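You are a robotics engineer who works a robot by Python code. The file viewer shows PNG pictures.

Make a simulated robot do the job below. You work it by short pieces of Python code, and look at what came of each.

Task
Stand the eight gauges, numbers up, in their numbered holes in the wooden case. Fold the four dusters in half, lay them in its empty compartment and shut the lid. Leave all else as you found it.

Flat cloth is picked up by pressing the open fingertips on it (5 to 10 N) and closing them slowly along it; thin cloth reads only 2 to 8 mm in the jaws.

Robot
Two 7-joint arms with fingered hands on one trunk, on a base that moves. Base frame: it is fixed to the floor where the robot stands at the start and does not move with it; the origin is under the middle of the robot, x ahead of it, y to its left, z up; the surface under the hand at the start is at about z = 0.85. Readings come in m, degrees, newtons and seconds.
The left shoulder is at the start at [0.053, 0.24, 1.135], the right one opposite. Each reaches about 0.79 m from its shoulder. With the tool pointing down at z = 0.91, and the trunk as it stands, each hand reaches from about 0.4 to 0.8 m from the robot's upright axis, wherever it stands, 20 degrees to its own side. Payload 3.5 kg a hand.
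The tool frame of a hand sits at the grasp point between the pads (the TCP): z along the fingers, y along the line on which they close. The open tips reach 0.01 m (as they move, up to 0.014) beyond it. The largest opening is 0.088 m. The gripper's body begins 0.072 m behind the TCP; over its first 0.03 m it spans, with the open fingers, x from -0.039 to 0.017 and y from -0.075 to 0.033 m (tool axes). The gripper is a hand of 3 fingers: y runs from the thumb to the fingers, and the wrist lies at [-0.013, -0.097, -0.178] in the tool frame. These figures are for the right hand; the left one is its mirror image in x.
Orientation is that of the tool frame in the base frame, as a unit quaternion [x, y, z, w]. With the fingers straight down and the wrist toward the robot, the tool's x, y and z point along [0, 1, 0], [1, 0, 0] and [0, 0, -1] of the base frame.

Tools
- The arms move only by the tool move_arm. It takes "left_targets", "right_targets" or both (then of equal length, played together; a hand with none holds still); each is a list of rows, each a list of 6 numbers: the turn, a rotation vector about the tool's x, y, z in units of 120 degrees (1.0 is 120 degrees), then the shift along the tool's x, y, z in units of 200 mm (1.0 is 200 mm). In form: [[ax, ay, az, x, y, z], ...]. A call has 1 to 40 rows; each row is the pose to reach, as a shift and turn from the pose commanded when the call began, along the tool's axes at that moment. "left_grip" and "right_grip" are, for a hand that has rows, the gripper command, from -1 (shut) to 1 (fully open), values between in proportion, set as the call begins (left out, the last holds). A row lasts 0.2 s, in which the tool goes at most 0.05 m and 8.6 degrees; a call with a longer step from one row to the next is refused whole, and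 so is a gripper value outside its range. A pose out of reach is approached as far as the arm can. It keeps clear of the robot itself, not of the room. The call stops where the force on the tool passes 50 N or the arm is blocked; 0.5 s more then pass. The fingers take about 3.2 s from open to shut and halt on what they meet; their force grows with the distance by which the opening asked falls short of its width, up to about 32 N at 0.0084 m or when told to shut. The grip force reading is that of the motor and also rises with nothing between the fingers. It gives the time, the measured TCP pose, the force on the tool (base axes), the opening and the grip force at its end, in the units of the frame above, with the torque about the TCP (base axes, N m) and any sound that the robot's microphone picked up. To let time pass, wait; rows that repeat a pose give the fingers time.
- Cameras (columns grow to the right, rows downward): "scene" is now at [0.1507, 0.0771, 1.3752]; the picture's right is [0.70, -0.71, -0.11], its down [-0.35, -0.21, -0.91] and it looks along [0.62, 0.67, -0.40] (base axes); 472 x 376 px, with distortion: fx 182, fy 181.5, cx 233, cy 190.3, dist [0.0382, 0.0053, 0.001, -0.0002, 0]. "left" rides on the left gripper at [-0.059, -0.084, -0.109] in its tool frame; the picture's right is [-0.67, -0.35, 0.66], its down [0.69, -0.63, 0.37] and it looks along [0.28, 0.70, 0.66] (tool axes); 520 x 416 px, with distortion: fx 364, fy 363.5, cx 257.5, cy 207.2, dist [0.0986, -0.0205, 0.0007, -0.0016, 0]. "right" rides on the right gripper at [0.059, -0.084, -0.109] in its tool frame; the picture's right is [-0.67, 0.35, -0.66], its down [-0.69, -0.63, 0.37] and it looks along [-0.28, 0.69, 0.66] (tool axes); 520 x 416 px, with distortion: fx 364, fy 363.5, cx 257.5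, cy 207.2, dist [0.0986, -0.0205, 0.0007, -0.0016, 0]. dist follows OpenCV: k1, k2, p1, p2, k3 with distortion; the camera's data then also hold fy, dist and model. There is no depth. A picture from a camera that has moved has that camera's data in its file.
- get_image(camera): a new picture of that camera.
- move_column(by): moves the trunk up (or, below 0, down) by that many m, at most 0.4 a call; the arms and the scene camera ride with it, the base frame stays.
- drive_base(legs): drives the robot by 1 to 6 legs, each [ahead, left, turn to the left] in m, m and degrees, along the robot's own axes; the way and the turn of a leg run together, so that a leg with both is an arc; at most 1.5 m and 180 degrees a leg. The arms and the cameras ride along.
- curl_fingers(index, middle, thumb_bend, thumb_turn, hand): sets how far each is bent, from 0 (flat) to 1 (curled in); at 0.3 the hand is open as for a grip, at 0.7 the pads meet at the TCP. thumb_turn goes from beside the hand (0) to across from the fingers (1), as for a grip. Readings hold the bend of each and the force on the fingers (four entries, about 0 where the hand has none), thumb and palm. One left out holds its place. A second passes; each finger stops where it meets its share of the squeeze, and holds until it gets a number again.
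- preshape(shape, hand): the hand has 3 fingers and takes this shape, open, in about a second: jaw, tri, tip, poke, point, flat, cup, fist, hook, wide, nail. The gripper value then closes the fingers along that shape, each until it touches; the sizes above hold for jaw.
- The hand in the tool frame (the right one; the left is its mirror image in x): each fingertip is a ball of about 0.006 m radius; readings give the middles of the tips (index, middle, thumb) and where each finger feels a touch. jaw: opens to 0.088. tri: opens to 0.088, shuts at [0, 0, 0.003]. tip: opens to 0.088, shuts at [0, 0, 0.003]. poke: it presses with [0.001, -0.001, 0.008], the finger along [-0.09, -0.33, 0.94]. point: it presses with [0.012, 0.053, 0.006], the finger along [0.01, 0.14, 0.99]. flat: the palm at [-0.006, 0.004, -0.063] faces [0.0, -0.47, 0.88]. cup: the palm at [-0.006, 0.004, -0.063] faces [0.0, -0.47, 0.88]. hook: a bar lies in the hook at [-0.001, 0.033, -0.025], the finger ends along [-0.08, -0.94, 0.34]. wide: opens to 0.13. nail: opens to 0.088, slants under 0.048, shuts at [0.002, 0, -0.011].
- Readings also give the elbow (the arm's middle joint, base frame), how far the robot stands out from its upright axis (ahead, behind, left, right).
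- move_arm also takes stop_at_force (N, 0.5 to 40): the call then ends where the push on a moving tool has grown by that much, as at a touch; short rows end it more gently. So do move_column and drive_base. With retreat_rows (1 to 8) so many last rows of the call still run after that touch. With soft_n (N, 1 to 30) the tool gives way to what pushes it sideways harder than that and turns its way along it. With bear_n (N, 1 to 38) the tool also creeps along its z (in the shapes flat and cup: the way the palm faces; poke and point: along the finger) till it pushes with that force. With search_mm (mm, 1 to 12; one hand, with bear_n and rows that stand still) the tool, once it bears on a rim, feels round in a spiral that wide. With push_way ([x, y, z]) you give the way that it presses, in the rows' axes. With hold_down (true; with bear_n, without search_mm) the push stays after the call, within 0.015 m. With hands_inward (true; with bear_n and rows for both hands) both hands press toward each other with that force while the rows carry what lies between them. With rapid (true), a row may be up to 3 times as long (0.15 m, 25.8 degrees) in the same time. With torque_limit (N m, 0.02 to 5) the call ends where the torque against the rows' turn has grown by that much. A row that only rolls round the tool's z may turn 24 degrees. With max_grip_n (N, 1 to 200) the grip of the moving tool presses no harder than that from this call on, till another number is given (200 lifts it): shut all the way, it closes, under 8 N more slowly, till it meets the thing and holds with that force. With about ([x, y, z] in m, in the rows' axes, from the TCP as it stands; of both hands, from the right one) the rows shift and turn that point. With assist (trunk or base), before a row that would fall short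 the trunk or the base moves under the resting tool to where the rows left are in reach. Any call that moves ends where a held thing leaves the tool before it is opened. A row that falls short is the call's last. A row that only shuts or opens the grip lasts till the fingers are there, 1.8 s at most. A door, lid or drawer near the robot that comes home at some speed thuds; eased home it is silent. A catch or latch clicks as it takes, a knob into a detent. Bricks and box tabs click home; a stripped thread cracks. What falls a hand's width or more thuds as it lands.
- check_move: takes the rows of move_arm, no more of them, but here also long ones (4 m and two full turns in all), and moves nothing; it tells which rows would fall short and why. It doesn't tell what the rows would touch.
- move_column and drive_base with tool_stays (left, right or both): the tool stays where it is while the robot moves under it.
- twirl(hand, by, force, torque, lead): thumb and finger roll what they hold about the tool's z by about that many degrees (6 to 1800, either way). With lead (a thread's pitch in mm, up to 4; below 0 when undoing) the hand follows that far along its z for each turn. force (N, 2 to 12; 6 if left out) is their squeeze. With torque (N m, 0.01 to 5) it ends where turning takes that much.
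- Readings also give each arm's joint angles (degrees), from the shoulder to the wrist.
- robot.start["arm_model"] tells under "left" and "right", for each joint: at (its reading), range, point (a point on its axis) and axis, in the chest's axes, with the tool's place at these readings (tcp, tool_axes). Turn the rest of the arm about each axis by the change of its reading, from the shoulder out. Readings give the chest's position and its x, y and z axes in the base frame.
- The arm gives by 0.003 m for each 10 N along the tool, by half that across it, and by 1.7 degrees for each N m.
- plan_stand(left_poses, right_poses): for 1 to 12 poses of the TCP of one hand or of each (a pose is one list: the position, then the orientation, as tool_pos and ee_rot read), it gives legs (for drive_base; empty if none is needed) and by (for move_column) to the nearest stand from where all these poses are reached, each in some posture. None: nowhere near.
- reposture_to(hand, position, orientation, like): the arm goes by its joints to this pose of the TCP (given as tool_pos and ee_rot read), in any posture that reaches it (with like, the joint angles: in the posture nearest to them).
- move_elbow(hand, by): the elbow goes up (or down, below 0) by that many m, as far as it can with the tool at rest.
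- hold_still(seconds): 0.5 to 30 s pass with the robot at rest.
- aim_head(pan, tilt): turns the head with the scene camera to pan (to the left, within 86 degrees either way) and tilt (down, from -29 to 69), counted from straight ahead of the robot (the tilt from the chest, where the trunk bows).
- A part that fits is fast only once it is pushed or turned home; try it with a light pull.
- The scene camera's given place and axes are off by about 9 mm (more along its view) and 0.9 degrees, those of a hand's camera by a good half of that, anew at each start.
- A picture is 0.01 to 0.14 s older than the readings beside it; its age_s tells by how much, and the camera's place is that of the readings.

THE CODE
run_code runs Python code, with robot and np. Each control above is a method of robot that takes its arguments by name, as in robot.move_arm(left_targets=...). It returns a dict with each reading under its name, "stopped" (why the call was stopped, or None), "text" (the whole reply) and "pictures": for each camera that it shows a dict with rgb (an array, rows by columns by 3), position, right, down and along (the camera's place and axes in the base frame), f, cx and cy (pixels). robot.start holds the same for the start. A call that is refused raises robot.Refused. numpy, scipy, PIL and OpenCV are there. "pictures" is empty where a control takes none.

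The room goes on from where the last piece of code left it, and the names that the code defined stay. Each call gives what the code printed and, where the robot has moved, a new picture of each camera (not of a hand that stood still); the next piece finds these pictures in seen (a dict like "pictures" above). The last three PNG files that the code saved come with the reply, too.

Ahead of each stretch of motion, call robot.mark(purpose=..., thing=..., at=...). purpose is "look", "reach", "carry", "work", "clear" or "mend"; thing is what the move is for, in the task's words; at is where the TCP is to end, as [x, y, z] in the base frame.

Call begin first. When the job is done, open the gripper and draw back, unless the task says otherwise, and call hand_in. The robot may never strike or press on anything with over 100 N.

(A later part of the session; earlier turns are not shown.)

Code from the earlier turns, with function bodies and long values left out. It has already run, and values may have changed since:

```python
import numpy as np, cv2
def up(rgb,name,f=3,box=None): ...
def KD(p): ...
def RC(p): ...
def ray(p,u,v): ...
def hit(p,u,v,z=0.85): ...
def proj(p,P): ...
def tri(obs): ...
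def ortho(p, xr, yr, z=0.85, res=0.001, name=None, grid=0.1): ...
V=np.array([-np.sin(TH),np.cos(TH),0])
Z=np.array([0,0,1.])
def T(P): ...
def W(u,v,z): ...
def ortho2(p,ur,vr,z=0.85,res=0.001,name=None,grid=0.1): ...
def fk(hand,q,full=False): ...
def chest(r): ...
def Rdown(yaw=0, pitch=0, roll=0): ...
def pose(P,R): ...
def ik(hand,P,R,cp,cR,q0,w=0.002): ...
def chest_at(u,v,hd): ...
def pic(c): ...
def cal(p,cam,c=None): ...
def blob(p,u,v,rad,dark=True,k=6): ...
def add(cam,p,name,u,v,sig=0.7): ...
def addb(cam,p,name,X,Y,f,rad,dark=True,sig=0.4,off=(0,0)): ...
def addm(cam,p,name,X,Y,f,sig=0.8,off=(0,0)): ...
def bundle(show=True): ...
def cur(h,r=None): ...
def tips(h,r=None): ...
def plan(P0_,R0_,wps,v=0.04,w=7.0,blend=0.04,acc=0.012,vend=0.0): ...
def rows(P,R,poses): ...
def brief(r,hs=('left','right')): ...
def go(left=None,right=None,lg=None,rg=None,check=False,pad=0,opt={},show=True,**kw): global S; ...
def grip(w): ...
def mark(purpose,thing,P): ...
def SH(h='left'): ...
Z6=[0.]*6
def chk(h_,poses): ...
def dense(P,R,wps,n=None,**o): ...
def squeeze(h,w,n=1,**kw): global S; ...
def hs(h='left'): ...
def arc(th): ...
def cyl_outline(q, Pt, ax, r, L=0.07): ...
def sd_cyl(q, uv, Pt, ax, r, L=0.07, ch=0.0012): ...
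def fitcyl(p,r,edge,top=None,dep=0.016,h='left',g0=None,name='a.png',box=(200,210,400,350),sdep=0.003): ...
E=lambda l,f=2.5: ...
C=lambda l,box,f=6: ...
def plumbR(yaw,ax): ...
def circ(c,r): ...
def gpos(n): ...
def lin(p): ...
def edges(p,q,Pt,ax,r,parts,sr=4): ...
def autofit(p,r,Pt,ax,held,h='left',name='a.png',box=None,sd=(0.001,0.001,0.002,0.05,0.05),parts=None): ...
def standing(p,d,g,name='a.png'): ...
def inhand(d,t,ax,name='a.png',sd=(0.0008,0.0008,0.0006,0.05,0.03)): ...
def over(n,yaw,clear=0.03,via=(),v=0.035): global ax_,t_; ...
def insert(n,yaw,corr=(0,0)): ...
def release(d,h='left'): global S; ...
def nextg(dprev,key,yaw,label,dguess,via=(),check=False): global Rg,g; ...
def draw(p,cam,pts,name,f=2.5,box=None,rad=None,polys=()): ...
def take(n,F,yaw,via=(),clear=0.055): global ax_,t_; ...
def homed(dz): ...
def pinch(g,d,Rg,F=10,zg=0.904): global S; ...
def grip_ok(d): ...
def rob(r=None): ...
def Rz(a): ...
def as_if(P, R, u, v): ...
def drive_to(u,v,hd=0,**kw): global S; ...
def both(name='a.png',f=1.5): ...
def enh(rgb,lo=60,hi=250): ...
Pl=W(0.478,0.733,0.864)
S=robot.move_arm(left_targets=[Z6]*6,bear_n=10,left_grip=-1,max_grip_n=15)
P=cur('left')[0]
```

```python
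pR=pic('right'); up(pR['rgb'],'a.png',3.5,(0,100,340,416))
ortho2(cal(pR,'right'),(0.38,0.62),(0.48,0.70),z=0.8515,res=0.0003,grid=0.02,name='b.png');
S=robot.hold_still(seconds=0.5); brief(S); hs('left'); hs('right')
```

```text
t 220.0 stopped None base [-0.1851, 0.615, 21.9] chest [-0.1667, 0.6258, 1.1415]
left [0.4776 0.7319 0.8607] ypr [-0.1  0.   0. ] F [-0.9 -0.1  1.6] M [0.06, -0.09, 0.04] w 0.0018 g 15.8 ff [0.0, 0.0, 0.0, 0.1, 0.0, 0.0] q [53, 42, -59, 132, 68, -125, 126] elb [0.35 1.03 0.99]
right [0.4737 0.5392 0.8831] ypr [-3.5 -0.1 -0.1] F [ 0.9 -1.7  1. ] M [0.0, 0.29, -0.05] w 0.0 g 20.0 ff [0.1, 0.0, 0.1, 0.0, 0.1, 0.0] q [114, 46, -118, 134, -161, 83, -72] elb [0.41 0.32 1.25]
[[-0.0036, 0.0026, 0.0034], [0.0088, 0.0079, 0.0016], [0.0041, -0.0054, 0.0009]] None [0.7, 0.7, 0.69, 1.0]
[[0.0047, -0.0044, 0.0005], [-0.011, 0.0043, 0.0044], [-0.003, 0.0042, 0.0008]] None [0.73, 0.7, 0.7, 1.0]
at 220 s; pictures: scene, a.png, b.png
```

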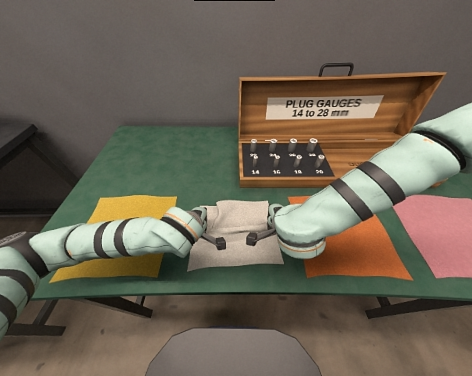

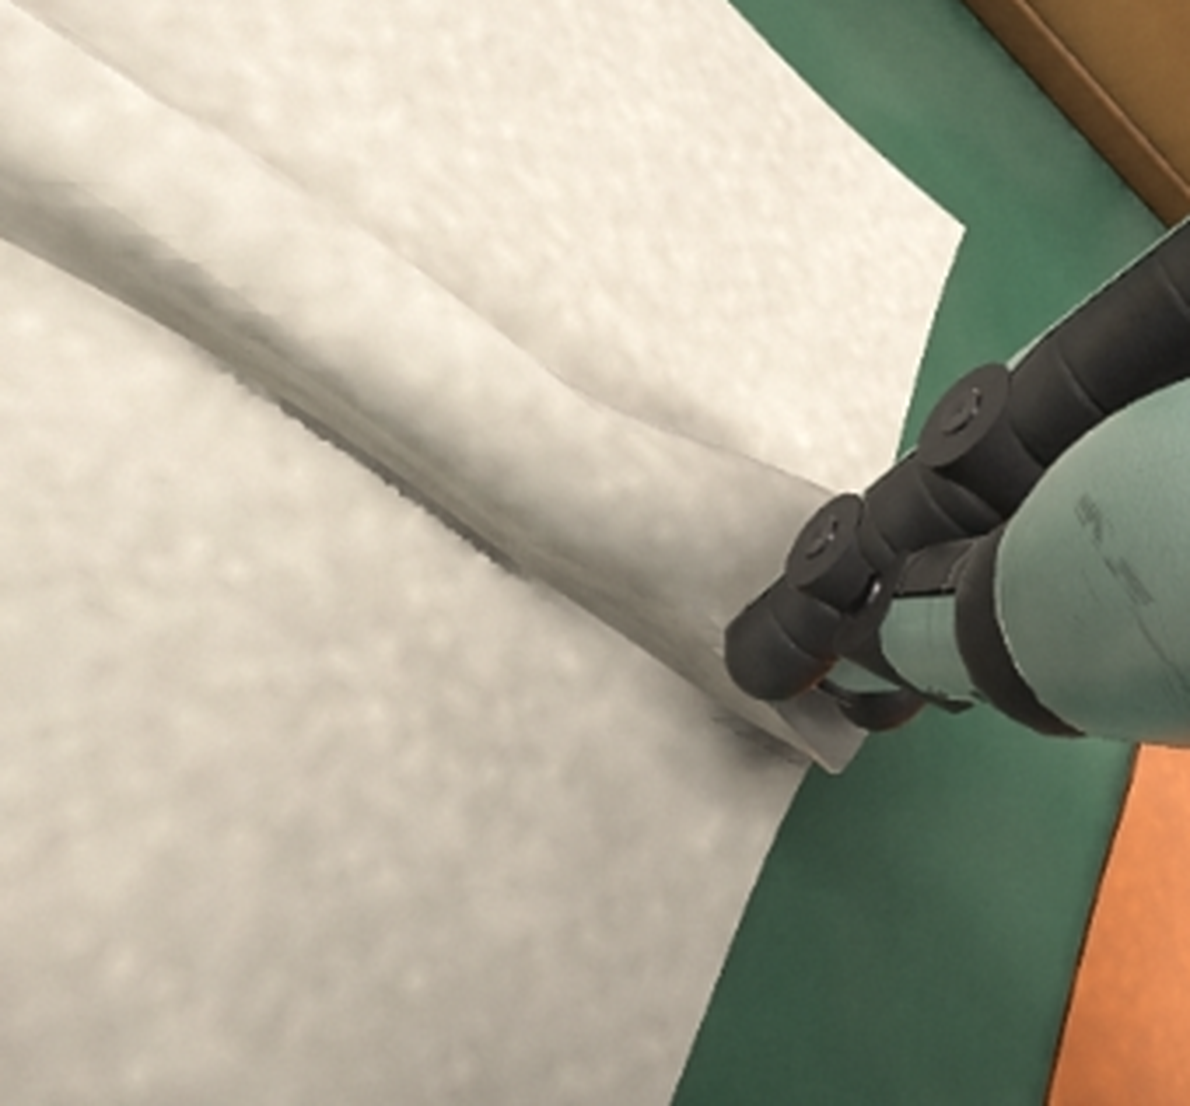

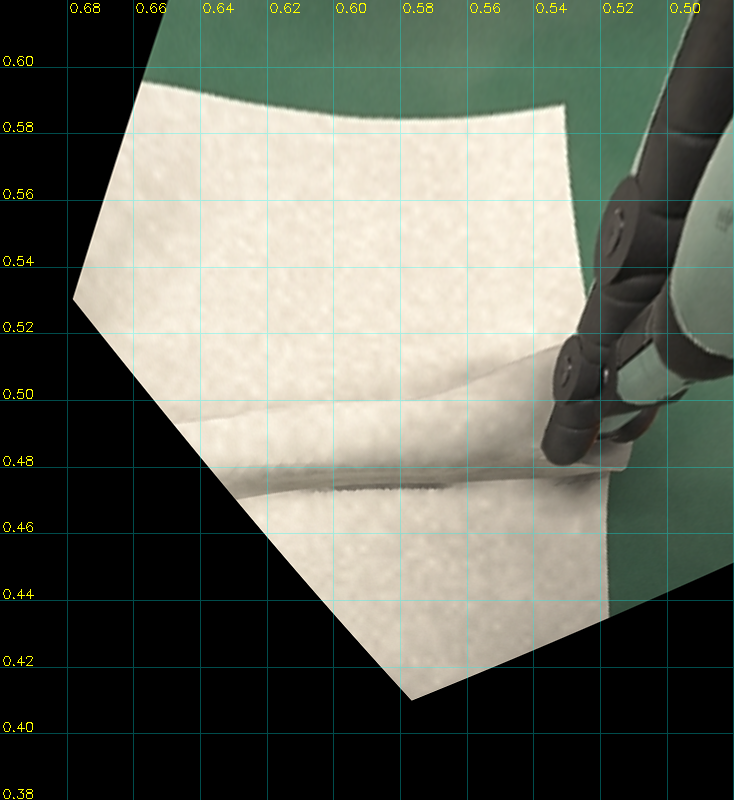

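```python
Pr=W(0.485,0.548,0.864); P=cur('right')[0]
mark('mend','the white duster',Pr)
go(right=[(P+Z*0.008,None,0.004),(Pr+Z*0.026,Rdown(0),0.003),(Pr,None,0.007)],rg=grip(0.046),opt=dict(v=0.005,acc=0.004,blend=0.004)); hs('right')
up(pic('right')['rgb'],'b.png',3,(0,100,340,416))
```

```text
t 223.2 stopped None base [-0.1851, 0.615, 21.9] chest [-0.1667, 0.6259, 1.1415]
right [0.4847 0.5481 0.8643] ypr [-0.1  0.1 -0.2] F [0.8 0.4 0.3] M [-0.07, 0.15, -0.13] w 0.045 g 0.1 ff [0.0, 0.0, 0.1, 0.0, 0.0, 0.0] q [111, 44, -119, 130, -162, 79, -74] elb [0.42 0.33 1.24]
>> ["right joints allow a turn about the tool's z of: [310.0, 0.0]"]
[[0.0054, 0.029, 0.0028], [-0.0103, 0.0287, 0.0027], [0.0006, -0.0298, 0.0038]] None [0.49, 0.49, 0.49, 1.0]
at 223 s; pictures: scene, right, b.png
```

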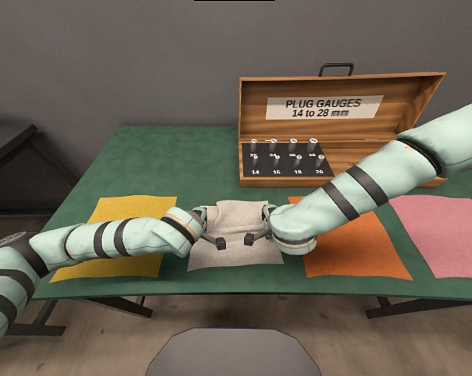

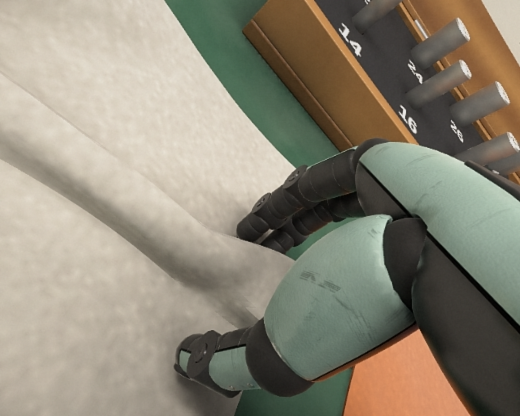

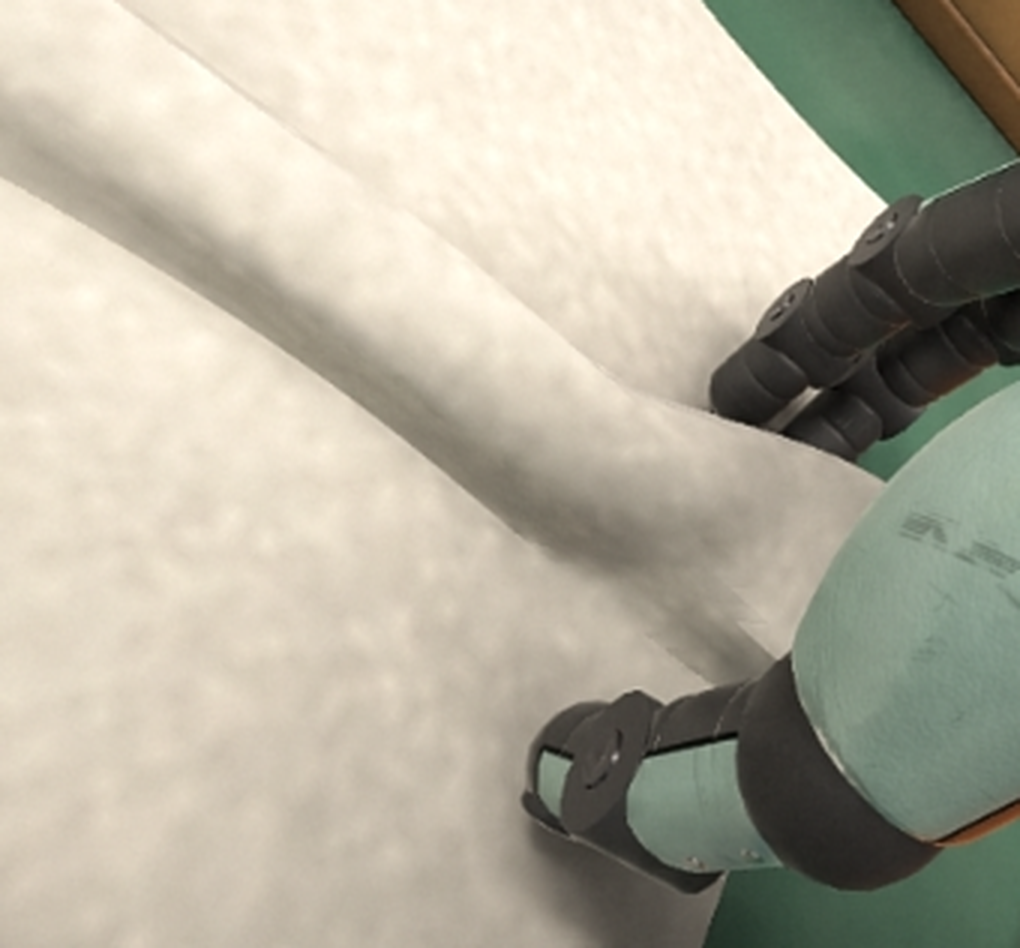

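```python
S=robot.move_arm(right_targets=[Z6]*3,right_grip=-1,max_grip_n=10); brief(S); hs('left'); hs('right')
both(f=1.8); ortho2(cal(pic('scene'),'scene'),(0.30,0.68),(0.45,0.85),z=0.8515,res=0.0005,grid=0.05,name='c.png');
```

```text
t 225.9 stopped None base [-0.1851, 0.615, 21.9] chest [-0.1668, 0.6259, 1.1415]
left [0.4776 0.7319 0.8607] ypr [-0.1  0.1 -0.1] F [-0.6 -0.4  1.7] M [-0.09, -0.06, 0.04] w 0.0018 g 14.8 ff [0.0, 0.1, 0.0, 0.0, 0.1, 0.1] q [53, 42, -59, 132, 68, -125, 126] elb [0.35 1.03 0.99]
right [0.4846 0.5482 0.8641] ypr [-0.1  0.1 -0.2] F [ 2.3 -0.3  0.4] M [0.07, 0.37, -0.11] w 0.0 g 9.8 ff [0.0, 0.0, 0.1, 0.0, 0.0, 0.0] q [111, 44, -119, 130, -162, 79, -74] elb [0.42 0.33 1.24]
>> ["right joints allow a turn about the tool's z of: [310.0, 0.0]"]
[[-0.0036, 0.0026, 0.0034], [0.0088, 0.0079, 0.0016], [0.0041, -0.0054, 0.0009]] None [0.7, 0.7, 0.69, 1.0]
[[0.0077, 0.0041, 0.0037], [-0.0104, 0.0044, 0.0043], [0.0001, -0.005, 0.0046]] None [0.68, 0.7, 0.2, 1.0]
at 226 s; pictures: scene, right, a.png, c.png
```

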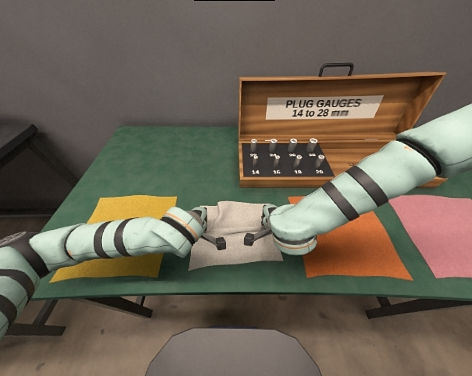

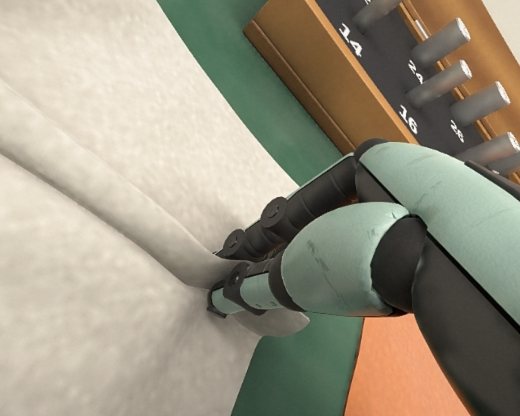

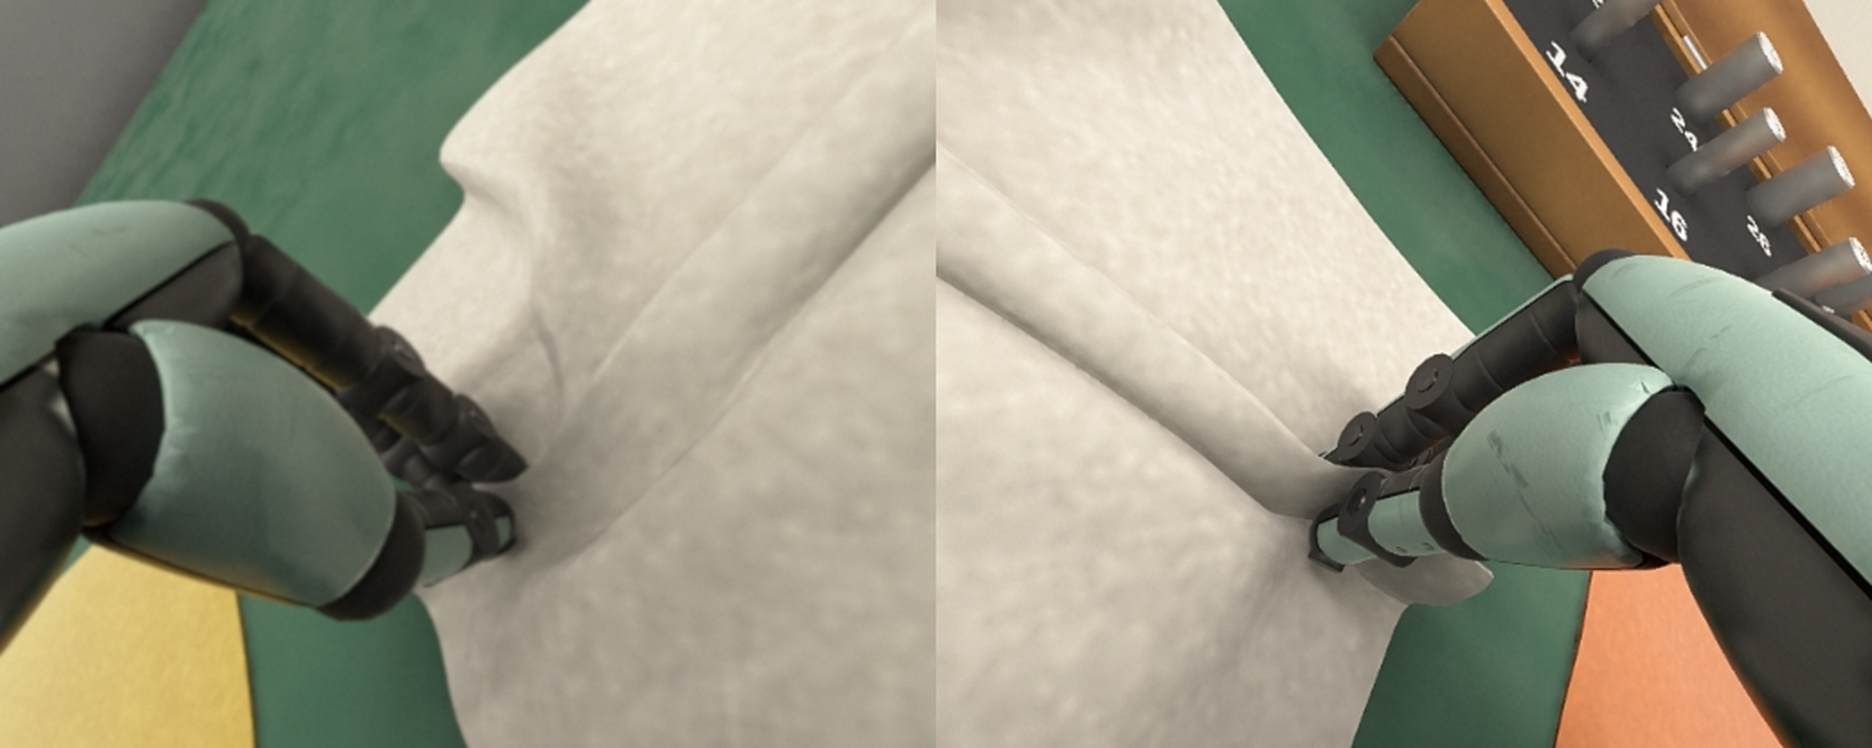

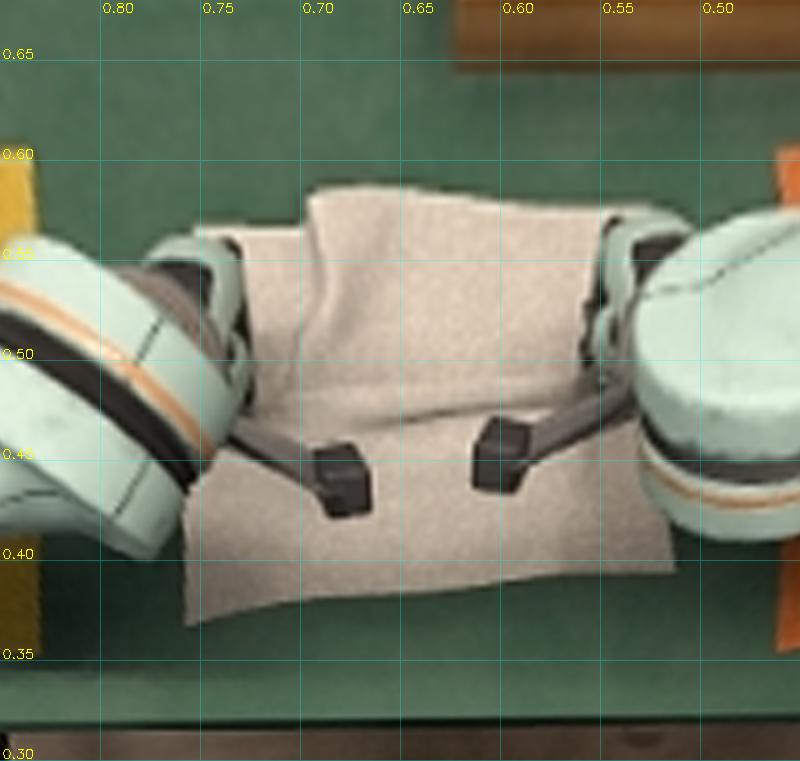

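```python
mark('work','the white duster',W(0.481,0.734,0.99))
go(left=[(W(0.480,0.734,0.915),Rdown(0))],right=[(W(0.483,0.546,0.91),Rdown(0))],opt=dict(v=0.008,acc=0.004),pad=1); hs('left'); hs('right')
both(f=1.8); up(pic('scene')['rgb'],'b.png',7,(150,170,320,300))
```

```text
t 228.3 stopped None base [-0.1851, 0.615, 21.9] chest [-0.1666, 0.6258, 1.1415]
left [0.4802 0.7334 0.9148] ypr [-0.1  0.1 -0.1] F [-1.4 -1.7 -0.8] M [0.04, -0.21, -0.19] w 0.0018 g 14.9 ff [0.1, 0.0, 0.0, 0.0, 0.0, 0.0] q [61, 44, -56, 135, 84, -133, 133] elb [0.38 1.02 1.03]
right [0.483  0.546  0.9099] ypr [-0.3 -0.3 -0.1] F [1.5 0.9 0.1] M [0.08, 0.34, -0.24] w 0.0 g 9.6 ff [0.1, 0.0, 0.0, 0.0, 0.1, 0.0] q [117, 49, -116, 134, -156, 79, -78] elb [0.4  0.31 1.27]
>> ["left joints allow a turn about the tool's z of: [180.0, -20.0]", "right joints allow a turn about the tool's z of: [310.0, -200.0]"]
[[-0.0036, 0.0026, 0.0034], [0.0088, 0.0079, 0.0016], [0.0041, -0.0054, 0.0009]] None [0.7, 0.7, 0.69, 1.0]
[[0.0077, 0.0041, 0.0037], [-0.0104, 0.0044, 0.0043], [0.0001, -0.005, 0.0046]] None [0.68, 0.7, 0.2, 1.0]
at 228 s; pictures: scene, right, left, a.png, b.png
```

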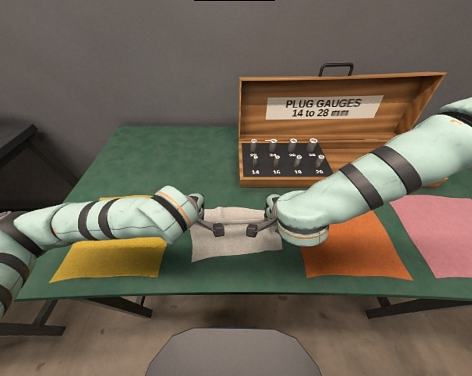

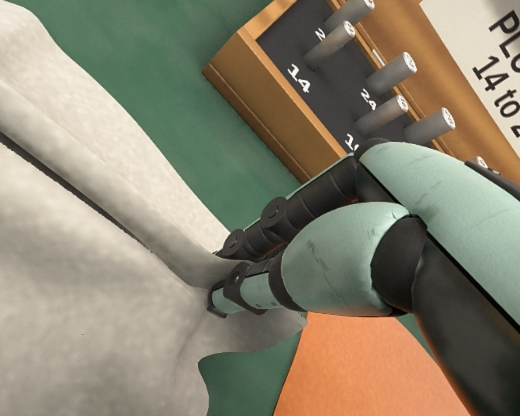

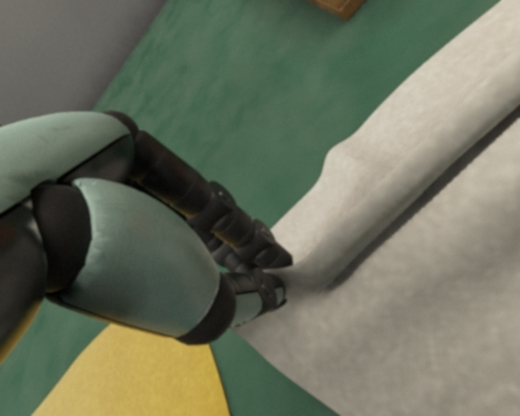

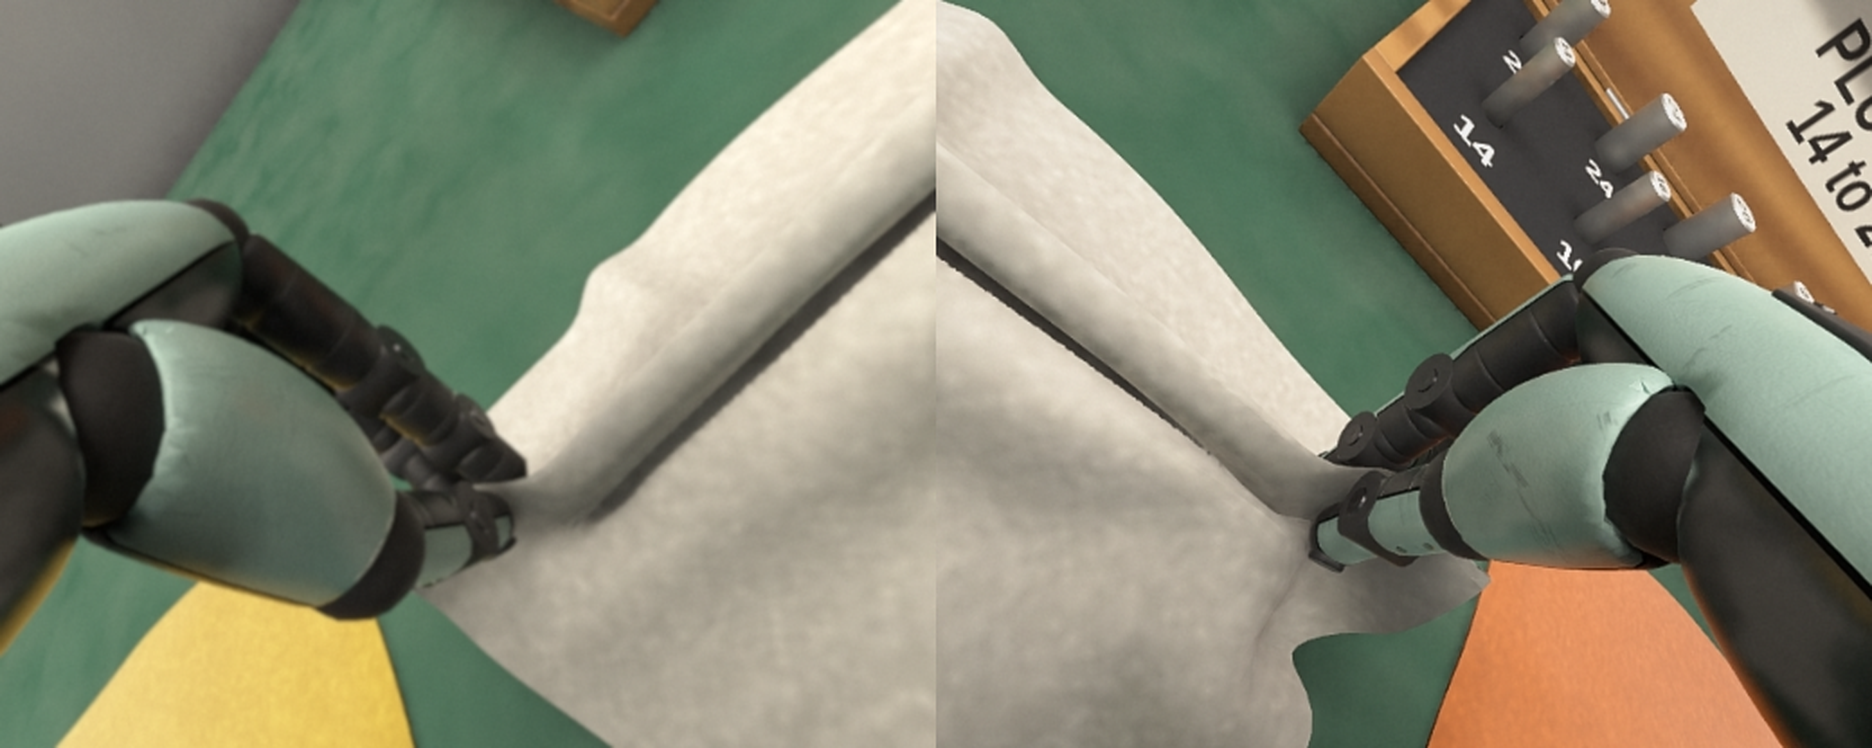

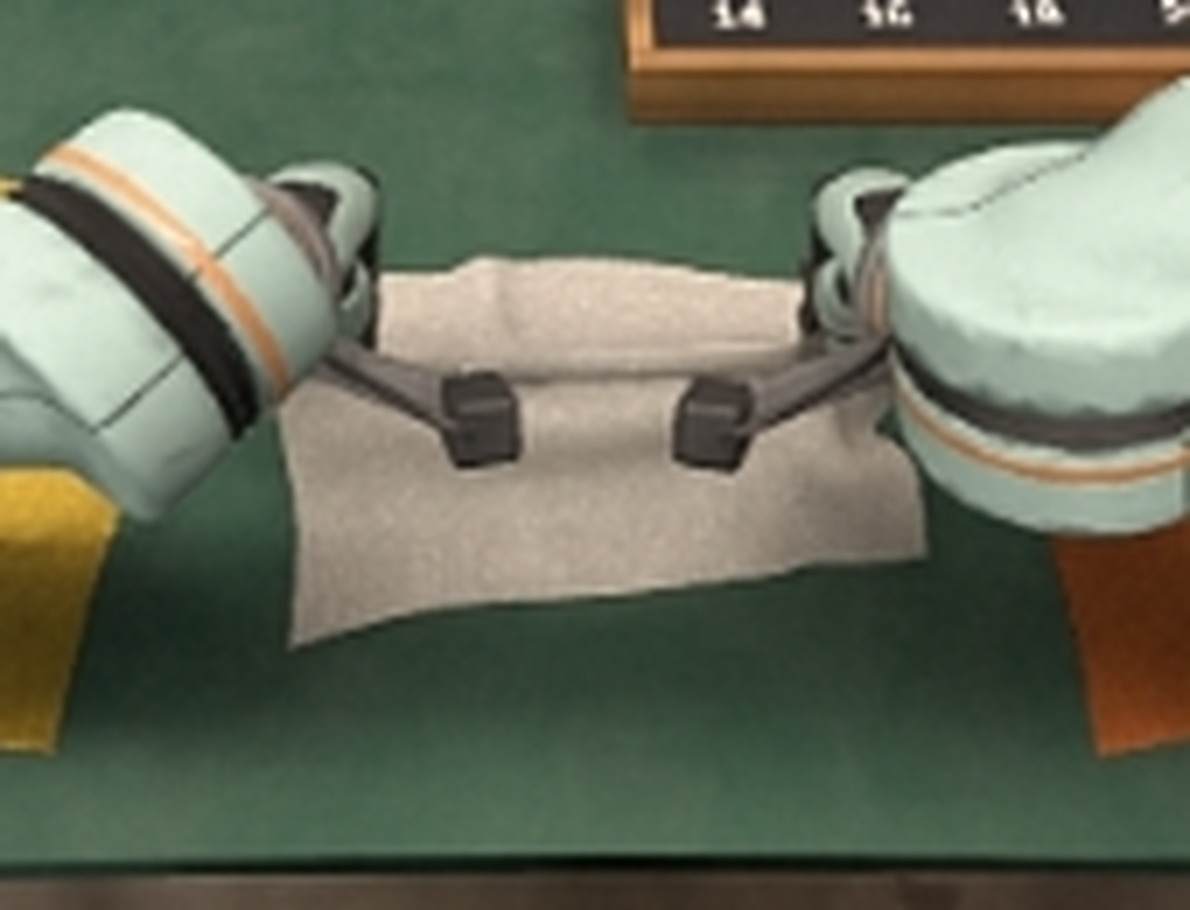

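```python
go(left=[(W(0.49,0.735,1.0),Rdown(0))],right=[(W(0.49,0.545,0.995),Rdown(0))],opt=dict(v=0.015,acc=0.005),pad=2); hs('left'); hs('right')
both(f=1.8); P9=pic('scene'); up(P9['rgb'],'b.png',7,(150,150,320,280))
```

```text
t 230.6 stopped None base [-0.1851, 0.615, 21.9] chest [-0.1665, 0.6258, 1.1412]
left [0.4893 0.7346 1.0006] ypr [-0.1  0.   0. ] F [-0.9 -3.2 -0.3] M [0.0, -0.15, -0.23] w 0.0018 g 15.1 ff [0.0, 0.0, 0.0, 0.1, 0.0, 0.0] q [76, 49, -51, 134, 105, -137, 139] elb [0.4  1.02 1.11]
right [0.4906 0.5442 0.9952] ypr [ 0.1 -0.1  0.3] F [ 1.2  3.4 -0.3] M [-0.11, 0.16, -0.36] w 0.0 g 10.3 ff [0.0, 0.0, 0.0, 0.0, 0.1, 0.0] q [128, 58, -111, 135, -138, 76, -90] elb [0.36 0.29 1.32]
>> ["left joints allow a turn about the tool's z of: [140.0, -30.0]", "right joints allow a turn about the tool's z of: [290.0, -50.0]"]
[[-0.0036, 0.0026, 0.0034], [0.0088, 0.0079, 0.0016], [0.0041, -0.0054, 0.0009]] None [0.7, 0.7, 0.69, 1.0]
[[0.0077, 0.0041, 0.0037], [-0.0104, 0.0044, 0.0043], [0.0001, -0.005, 0.0046]] None [0.68, 0.7, 0.2, 1.0]
at 232 s; pictures: scene, right, left, a.png, b.png
```

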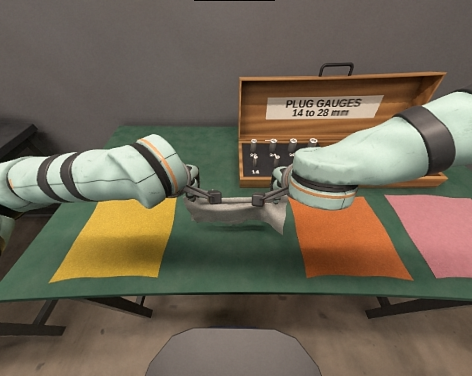

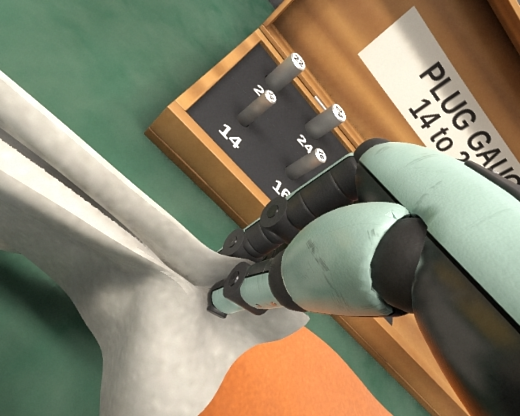

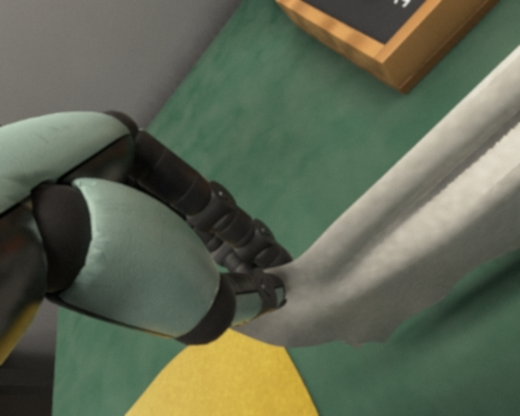

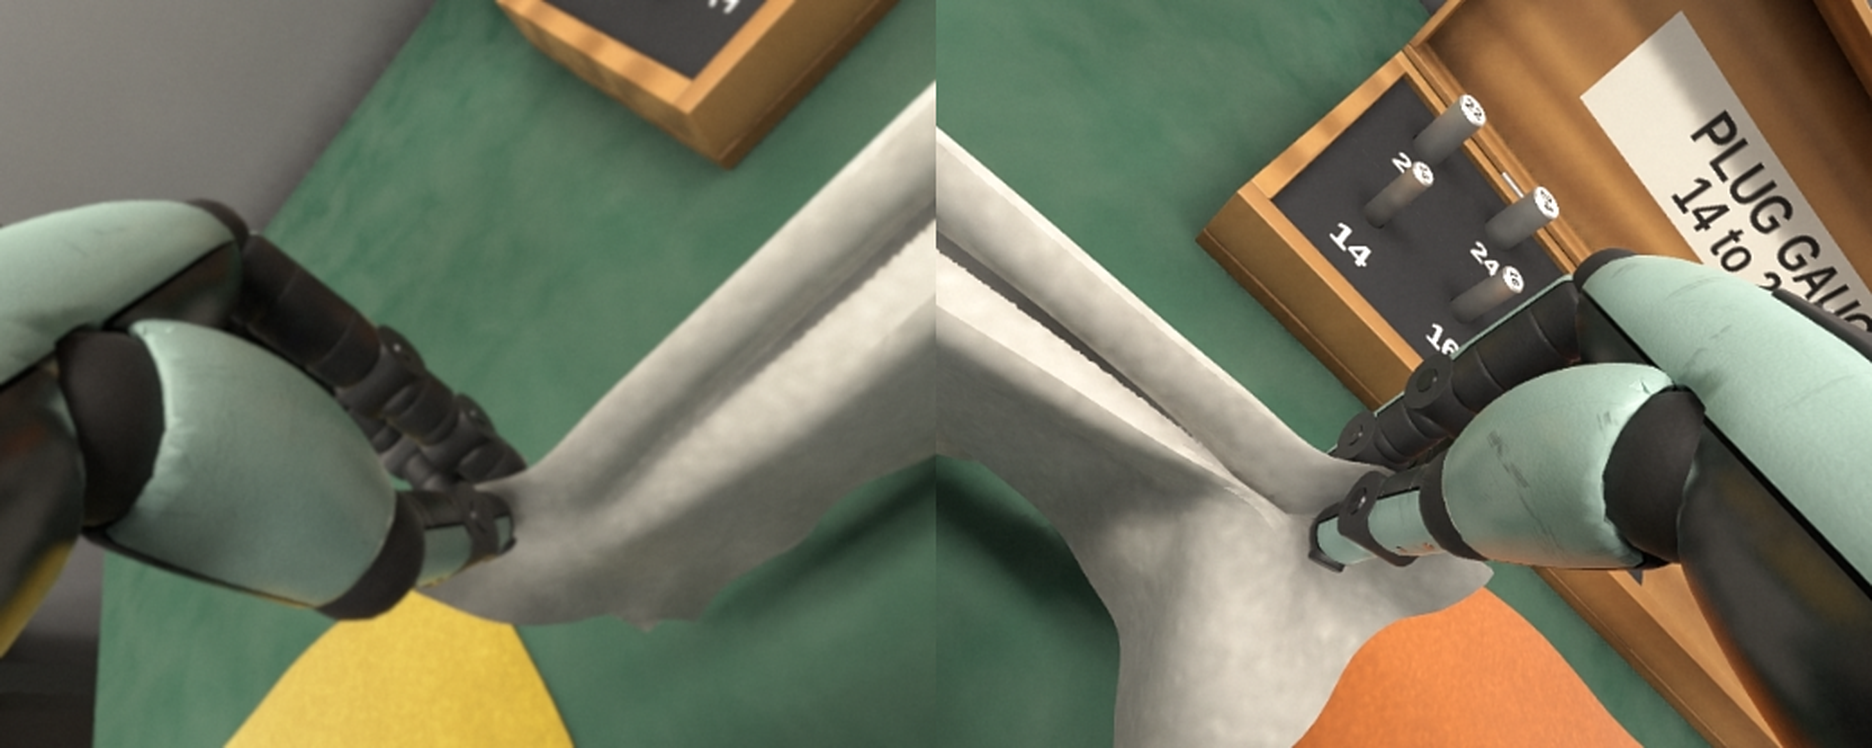

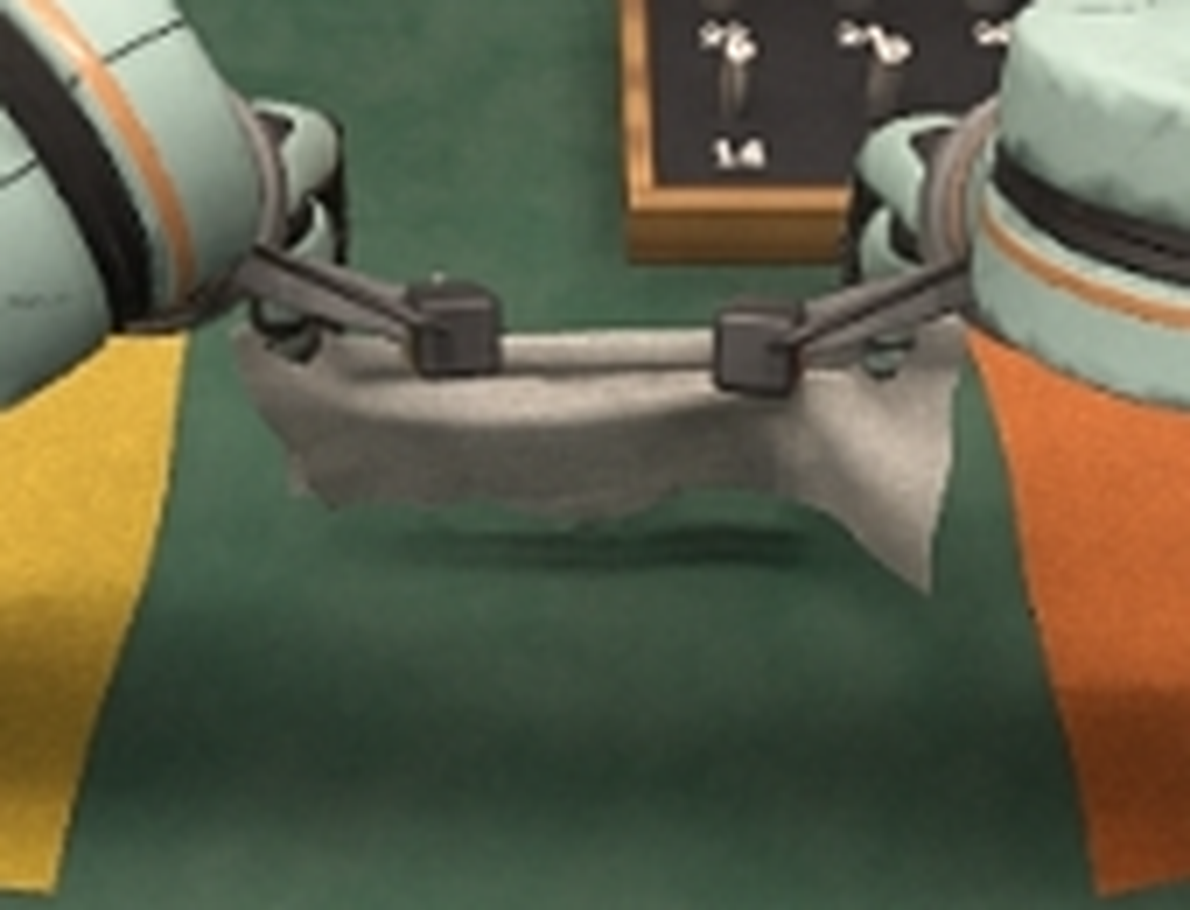

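```python
mark('carry','the white duster',W(0.795,0.232,0.879))
go(left=[(cur('left')[0]-V*0.002,None)],right=[(cur('right')[0]+V*0.002,None)],opt=dict(v=0.004,acc=0.01))
drive_to(0.112,0.139); brief(S); hs('left'); hs('right')
both(f=1.5); P9=pic('scene'); up(P9['rgb'],'b.png',4,(100,80,370,300))
```

```text
t 232.1 stopped None base [-0.1851, 0.615, 21.9] chest [-0.1664, 0.6258, 1.1412]
left [0.4896 0.7337 1.0002] ypr [-0.1  0.1  0.1] F [-0.3 -1.2  0. ] M [0.02, -0.02, -0.22] w 0.0018 g 14.7 ff [0.0, 0.0, 0.0, 0.0, 0.1, 0.0] q [76, 49, -51, 134, 105, -137, 139] elb [0.4  1.02 1.11]
right [0.4907 0.5465 0.995 ] ypr [ 0.1 -0.1  0.2] F [-0.1 -0.7 -1.3] M [0.39, 0.06, 0.02] w 0.0 g 10.2 ff [0.0, 0.0, 0.0, 0.0, 0.0, 0.0] q [128, 57, -111, 135, -138, 76, -90] elb [0.36 0.29 1.32]
>> ["left joints allow a turn about the tool's z of: [140.0, -30.0]", "right joints allow a turn about the tool's z of: [290.0, -50.0]"]
base [0.1177 0.1496 0.    ] 0.4 None
t 235.6 stopped None base [0.0521, 0.1831, 22.7] chest [0.0705, 0.1888, 1.1411]
left [0.5421 0.2434 1.0001] ypr [0.5 0.1 0.1] F [-1.  -0.3  0.1] M [-0.01, -0.14, -0.1] w 0.0018 g 15.2 ff [0.0, 0.1, 0.0, 0.0, 0.0, 0.0] q [76, 49, -51, 134, 105, -137, 139] elb [0.45 0.53 1.11]
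right [0.5451 0.0562 0.9947] ypr [ 0.8 -0.   0.3] F [ 0.6  1.6 -1.3] M [-0.21, 0.04, -0.15] w 0.0 g 10.3 ff [0.1, 0.0, 0.0, 0.0, 0.0, 0.0] q [128, 57, -111, 135, -138, 76, -89] elb [ 0.42 -0.2   1.32]
[[-0.0036, 0.0026, 0.0034], [0.0088, 0.0079, 0.0016], [0.0041, -0.0054, 0.0009]] None [0.7, 0.7, 0.69, 1.0]
[[0.0077, 0.0041, 0.0037], [-0.0104, 0.0044, 0.0043], [0.0001, -0.005, 0.0046]] None [0.68, 0.7, 0.2, 1.0]
at 237 s; pictures: scene, right, left, a.png, b.png
```

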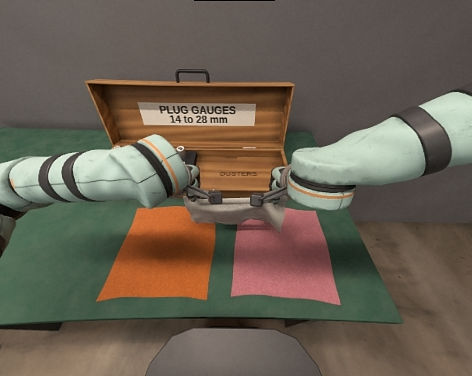

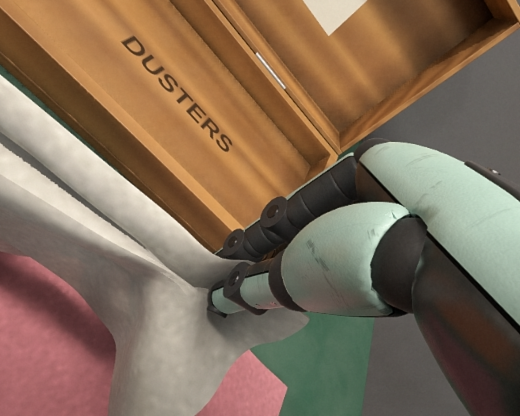

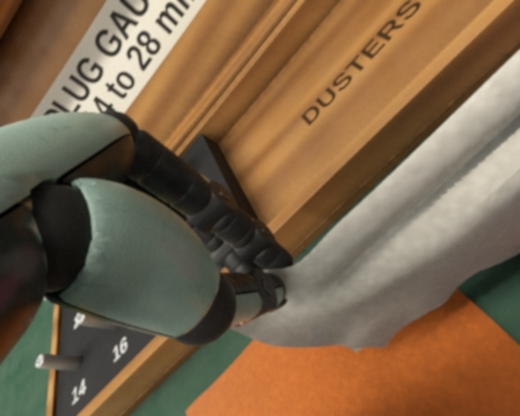

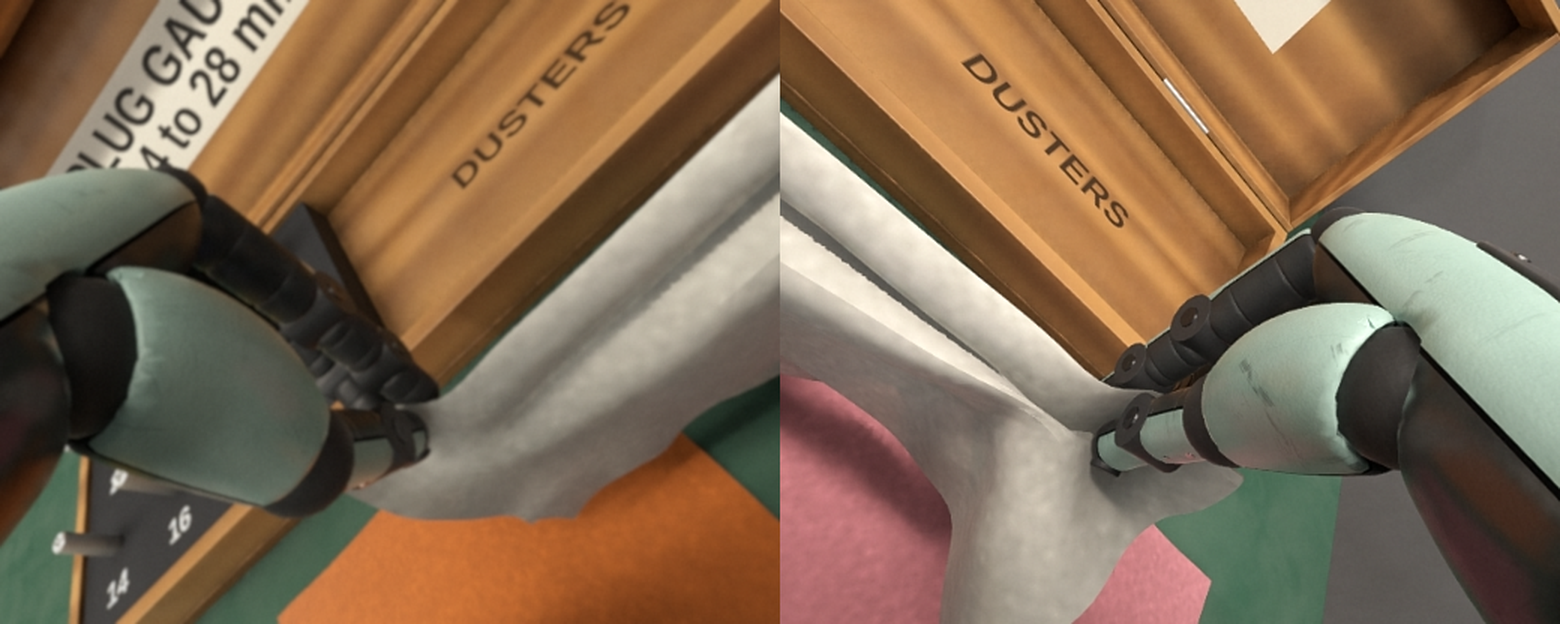

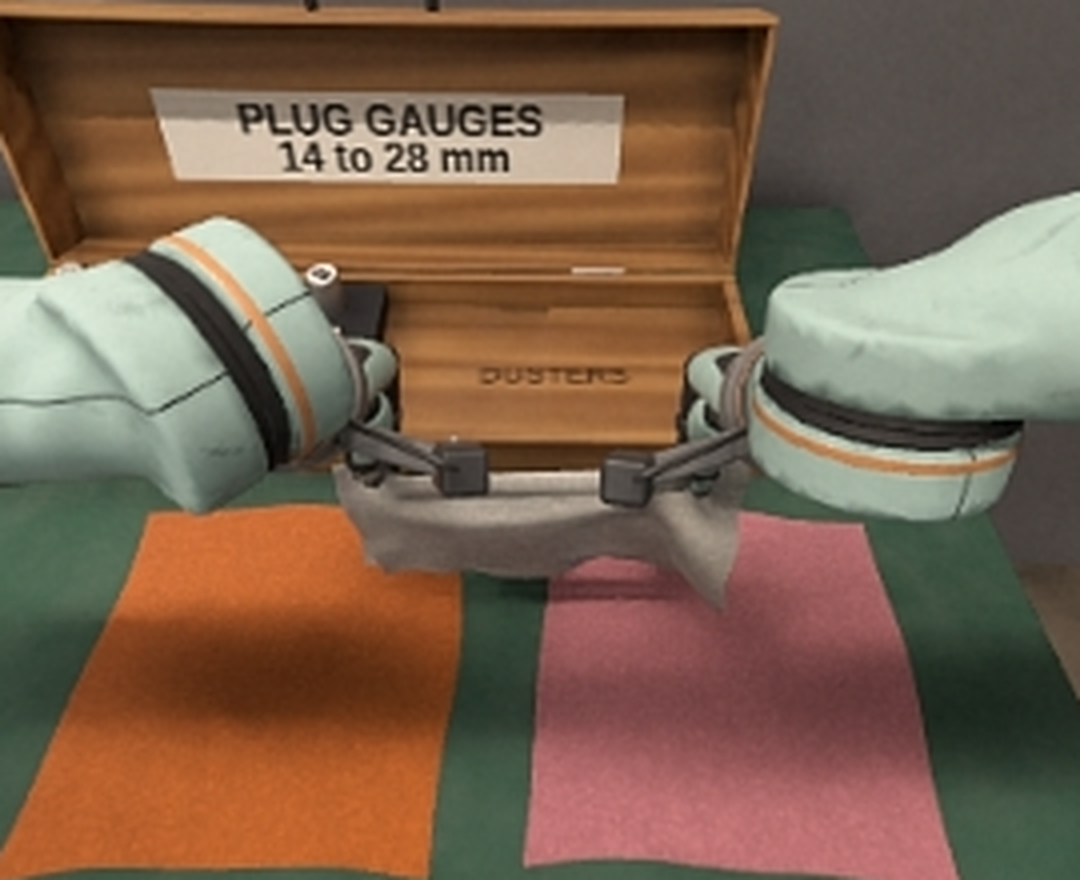

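```python
def laywp(v,zf,uf=0.795,dz=0):
    return [(W(0.66,v,0.985+dz),Rdown(0),0.025),(W(0.735,v,0.94+dz),None,0.018),(W(uf-0.02,v,zf+0.022),None,0.012),(W(uf,v,zf),None,0.008)]
wl=laywp(0.2345,0.880,0.80); wr=laywp(0.0475,0.880,0.792,-0.004)
o=dict(v=0.025,acc=0.005,blend=0.03)
go(left=wl,right=wr,opt=o,check=True)
go(left=wl,right=wr,opt=o); hs('left'); hs('right')
both(f=1.8); P9=pic('scene'); up(P9['rgb'],'b.png',8,(170,115,310,215))
```

```text
22 rows every row is in reach
left fingertips at the last pose, as now bent (base frame): [[0.655, 0.518, 0.876], [0.654, 0.532, 0.878], [0.645, 0.522, 0.879]]
right fingertips at the last pose, as now bent (base frame): [[0.715, 0.354, 0.877], [0.722, 0.337, 0.876], [0.71, 0.343, 0.877]]
t 241.3 stopped None base [0.0521, 0.1832, 22.7] chest [0.0713, 0.19, 1.1416]
left [0.8002 0.2343 0.8801] ypr [-0.   0.   0.2] F [-1.8 -1.   1.7] M [0.04, -0.27, -0.05] w 0.0016 g 15.4 ff [0.0, 0.0, 0.0, 0.0, 0.0, 0.0] q [72, 24, -45, 62, 57, -84, 69] elb [0.47 0.42 1.04]
right [0.7923 0.0487 0.8801] ypr [-0.1 -0.1  0.2] F [ 0.7 -0.4  1.3] M [0.2, 0.06, -0.07] w 0.0 g 9.8 ff [0.0, 0.0, 0.0, 0.0, 0.1, 0.0] q [102, 36, -109, 69, -121, 49, -120] elb [ 0.49 -0.13  1.18]
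>> ["left joints allow a turn about the tool's z of: [60.0, -50.0]", "right joints allow a turn about the tool's z of: [60.0, -30.0]"]
[[-0.0072, 0.0009, 0.0029], [0.0088, 0.0079, 0.0016], [0.0029, -0.0047, -0.0001]] None [0.71, 0.7, 0.69, 1.0]
[[0.0077, 0.0041, 0.0037], [-0.0104, 0.0044, 0.0043], [0.0001, -0.005, 0.0046]] None [0.68, 0.7, 0.2, 1.0]
at 241 s; pictures: scene, right, left, a.png, b.png
```

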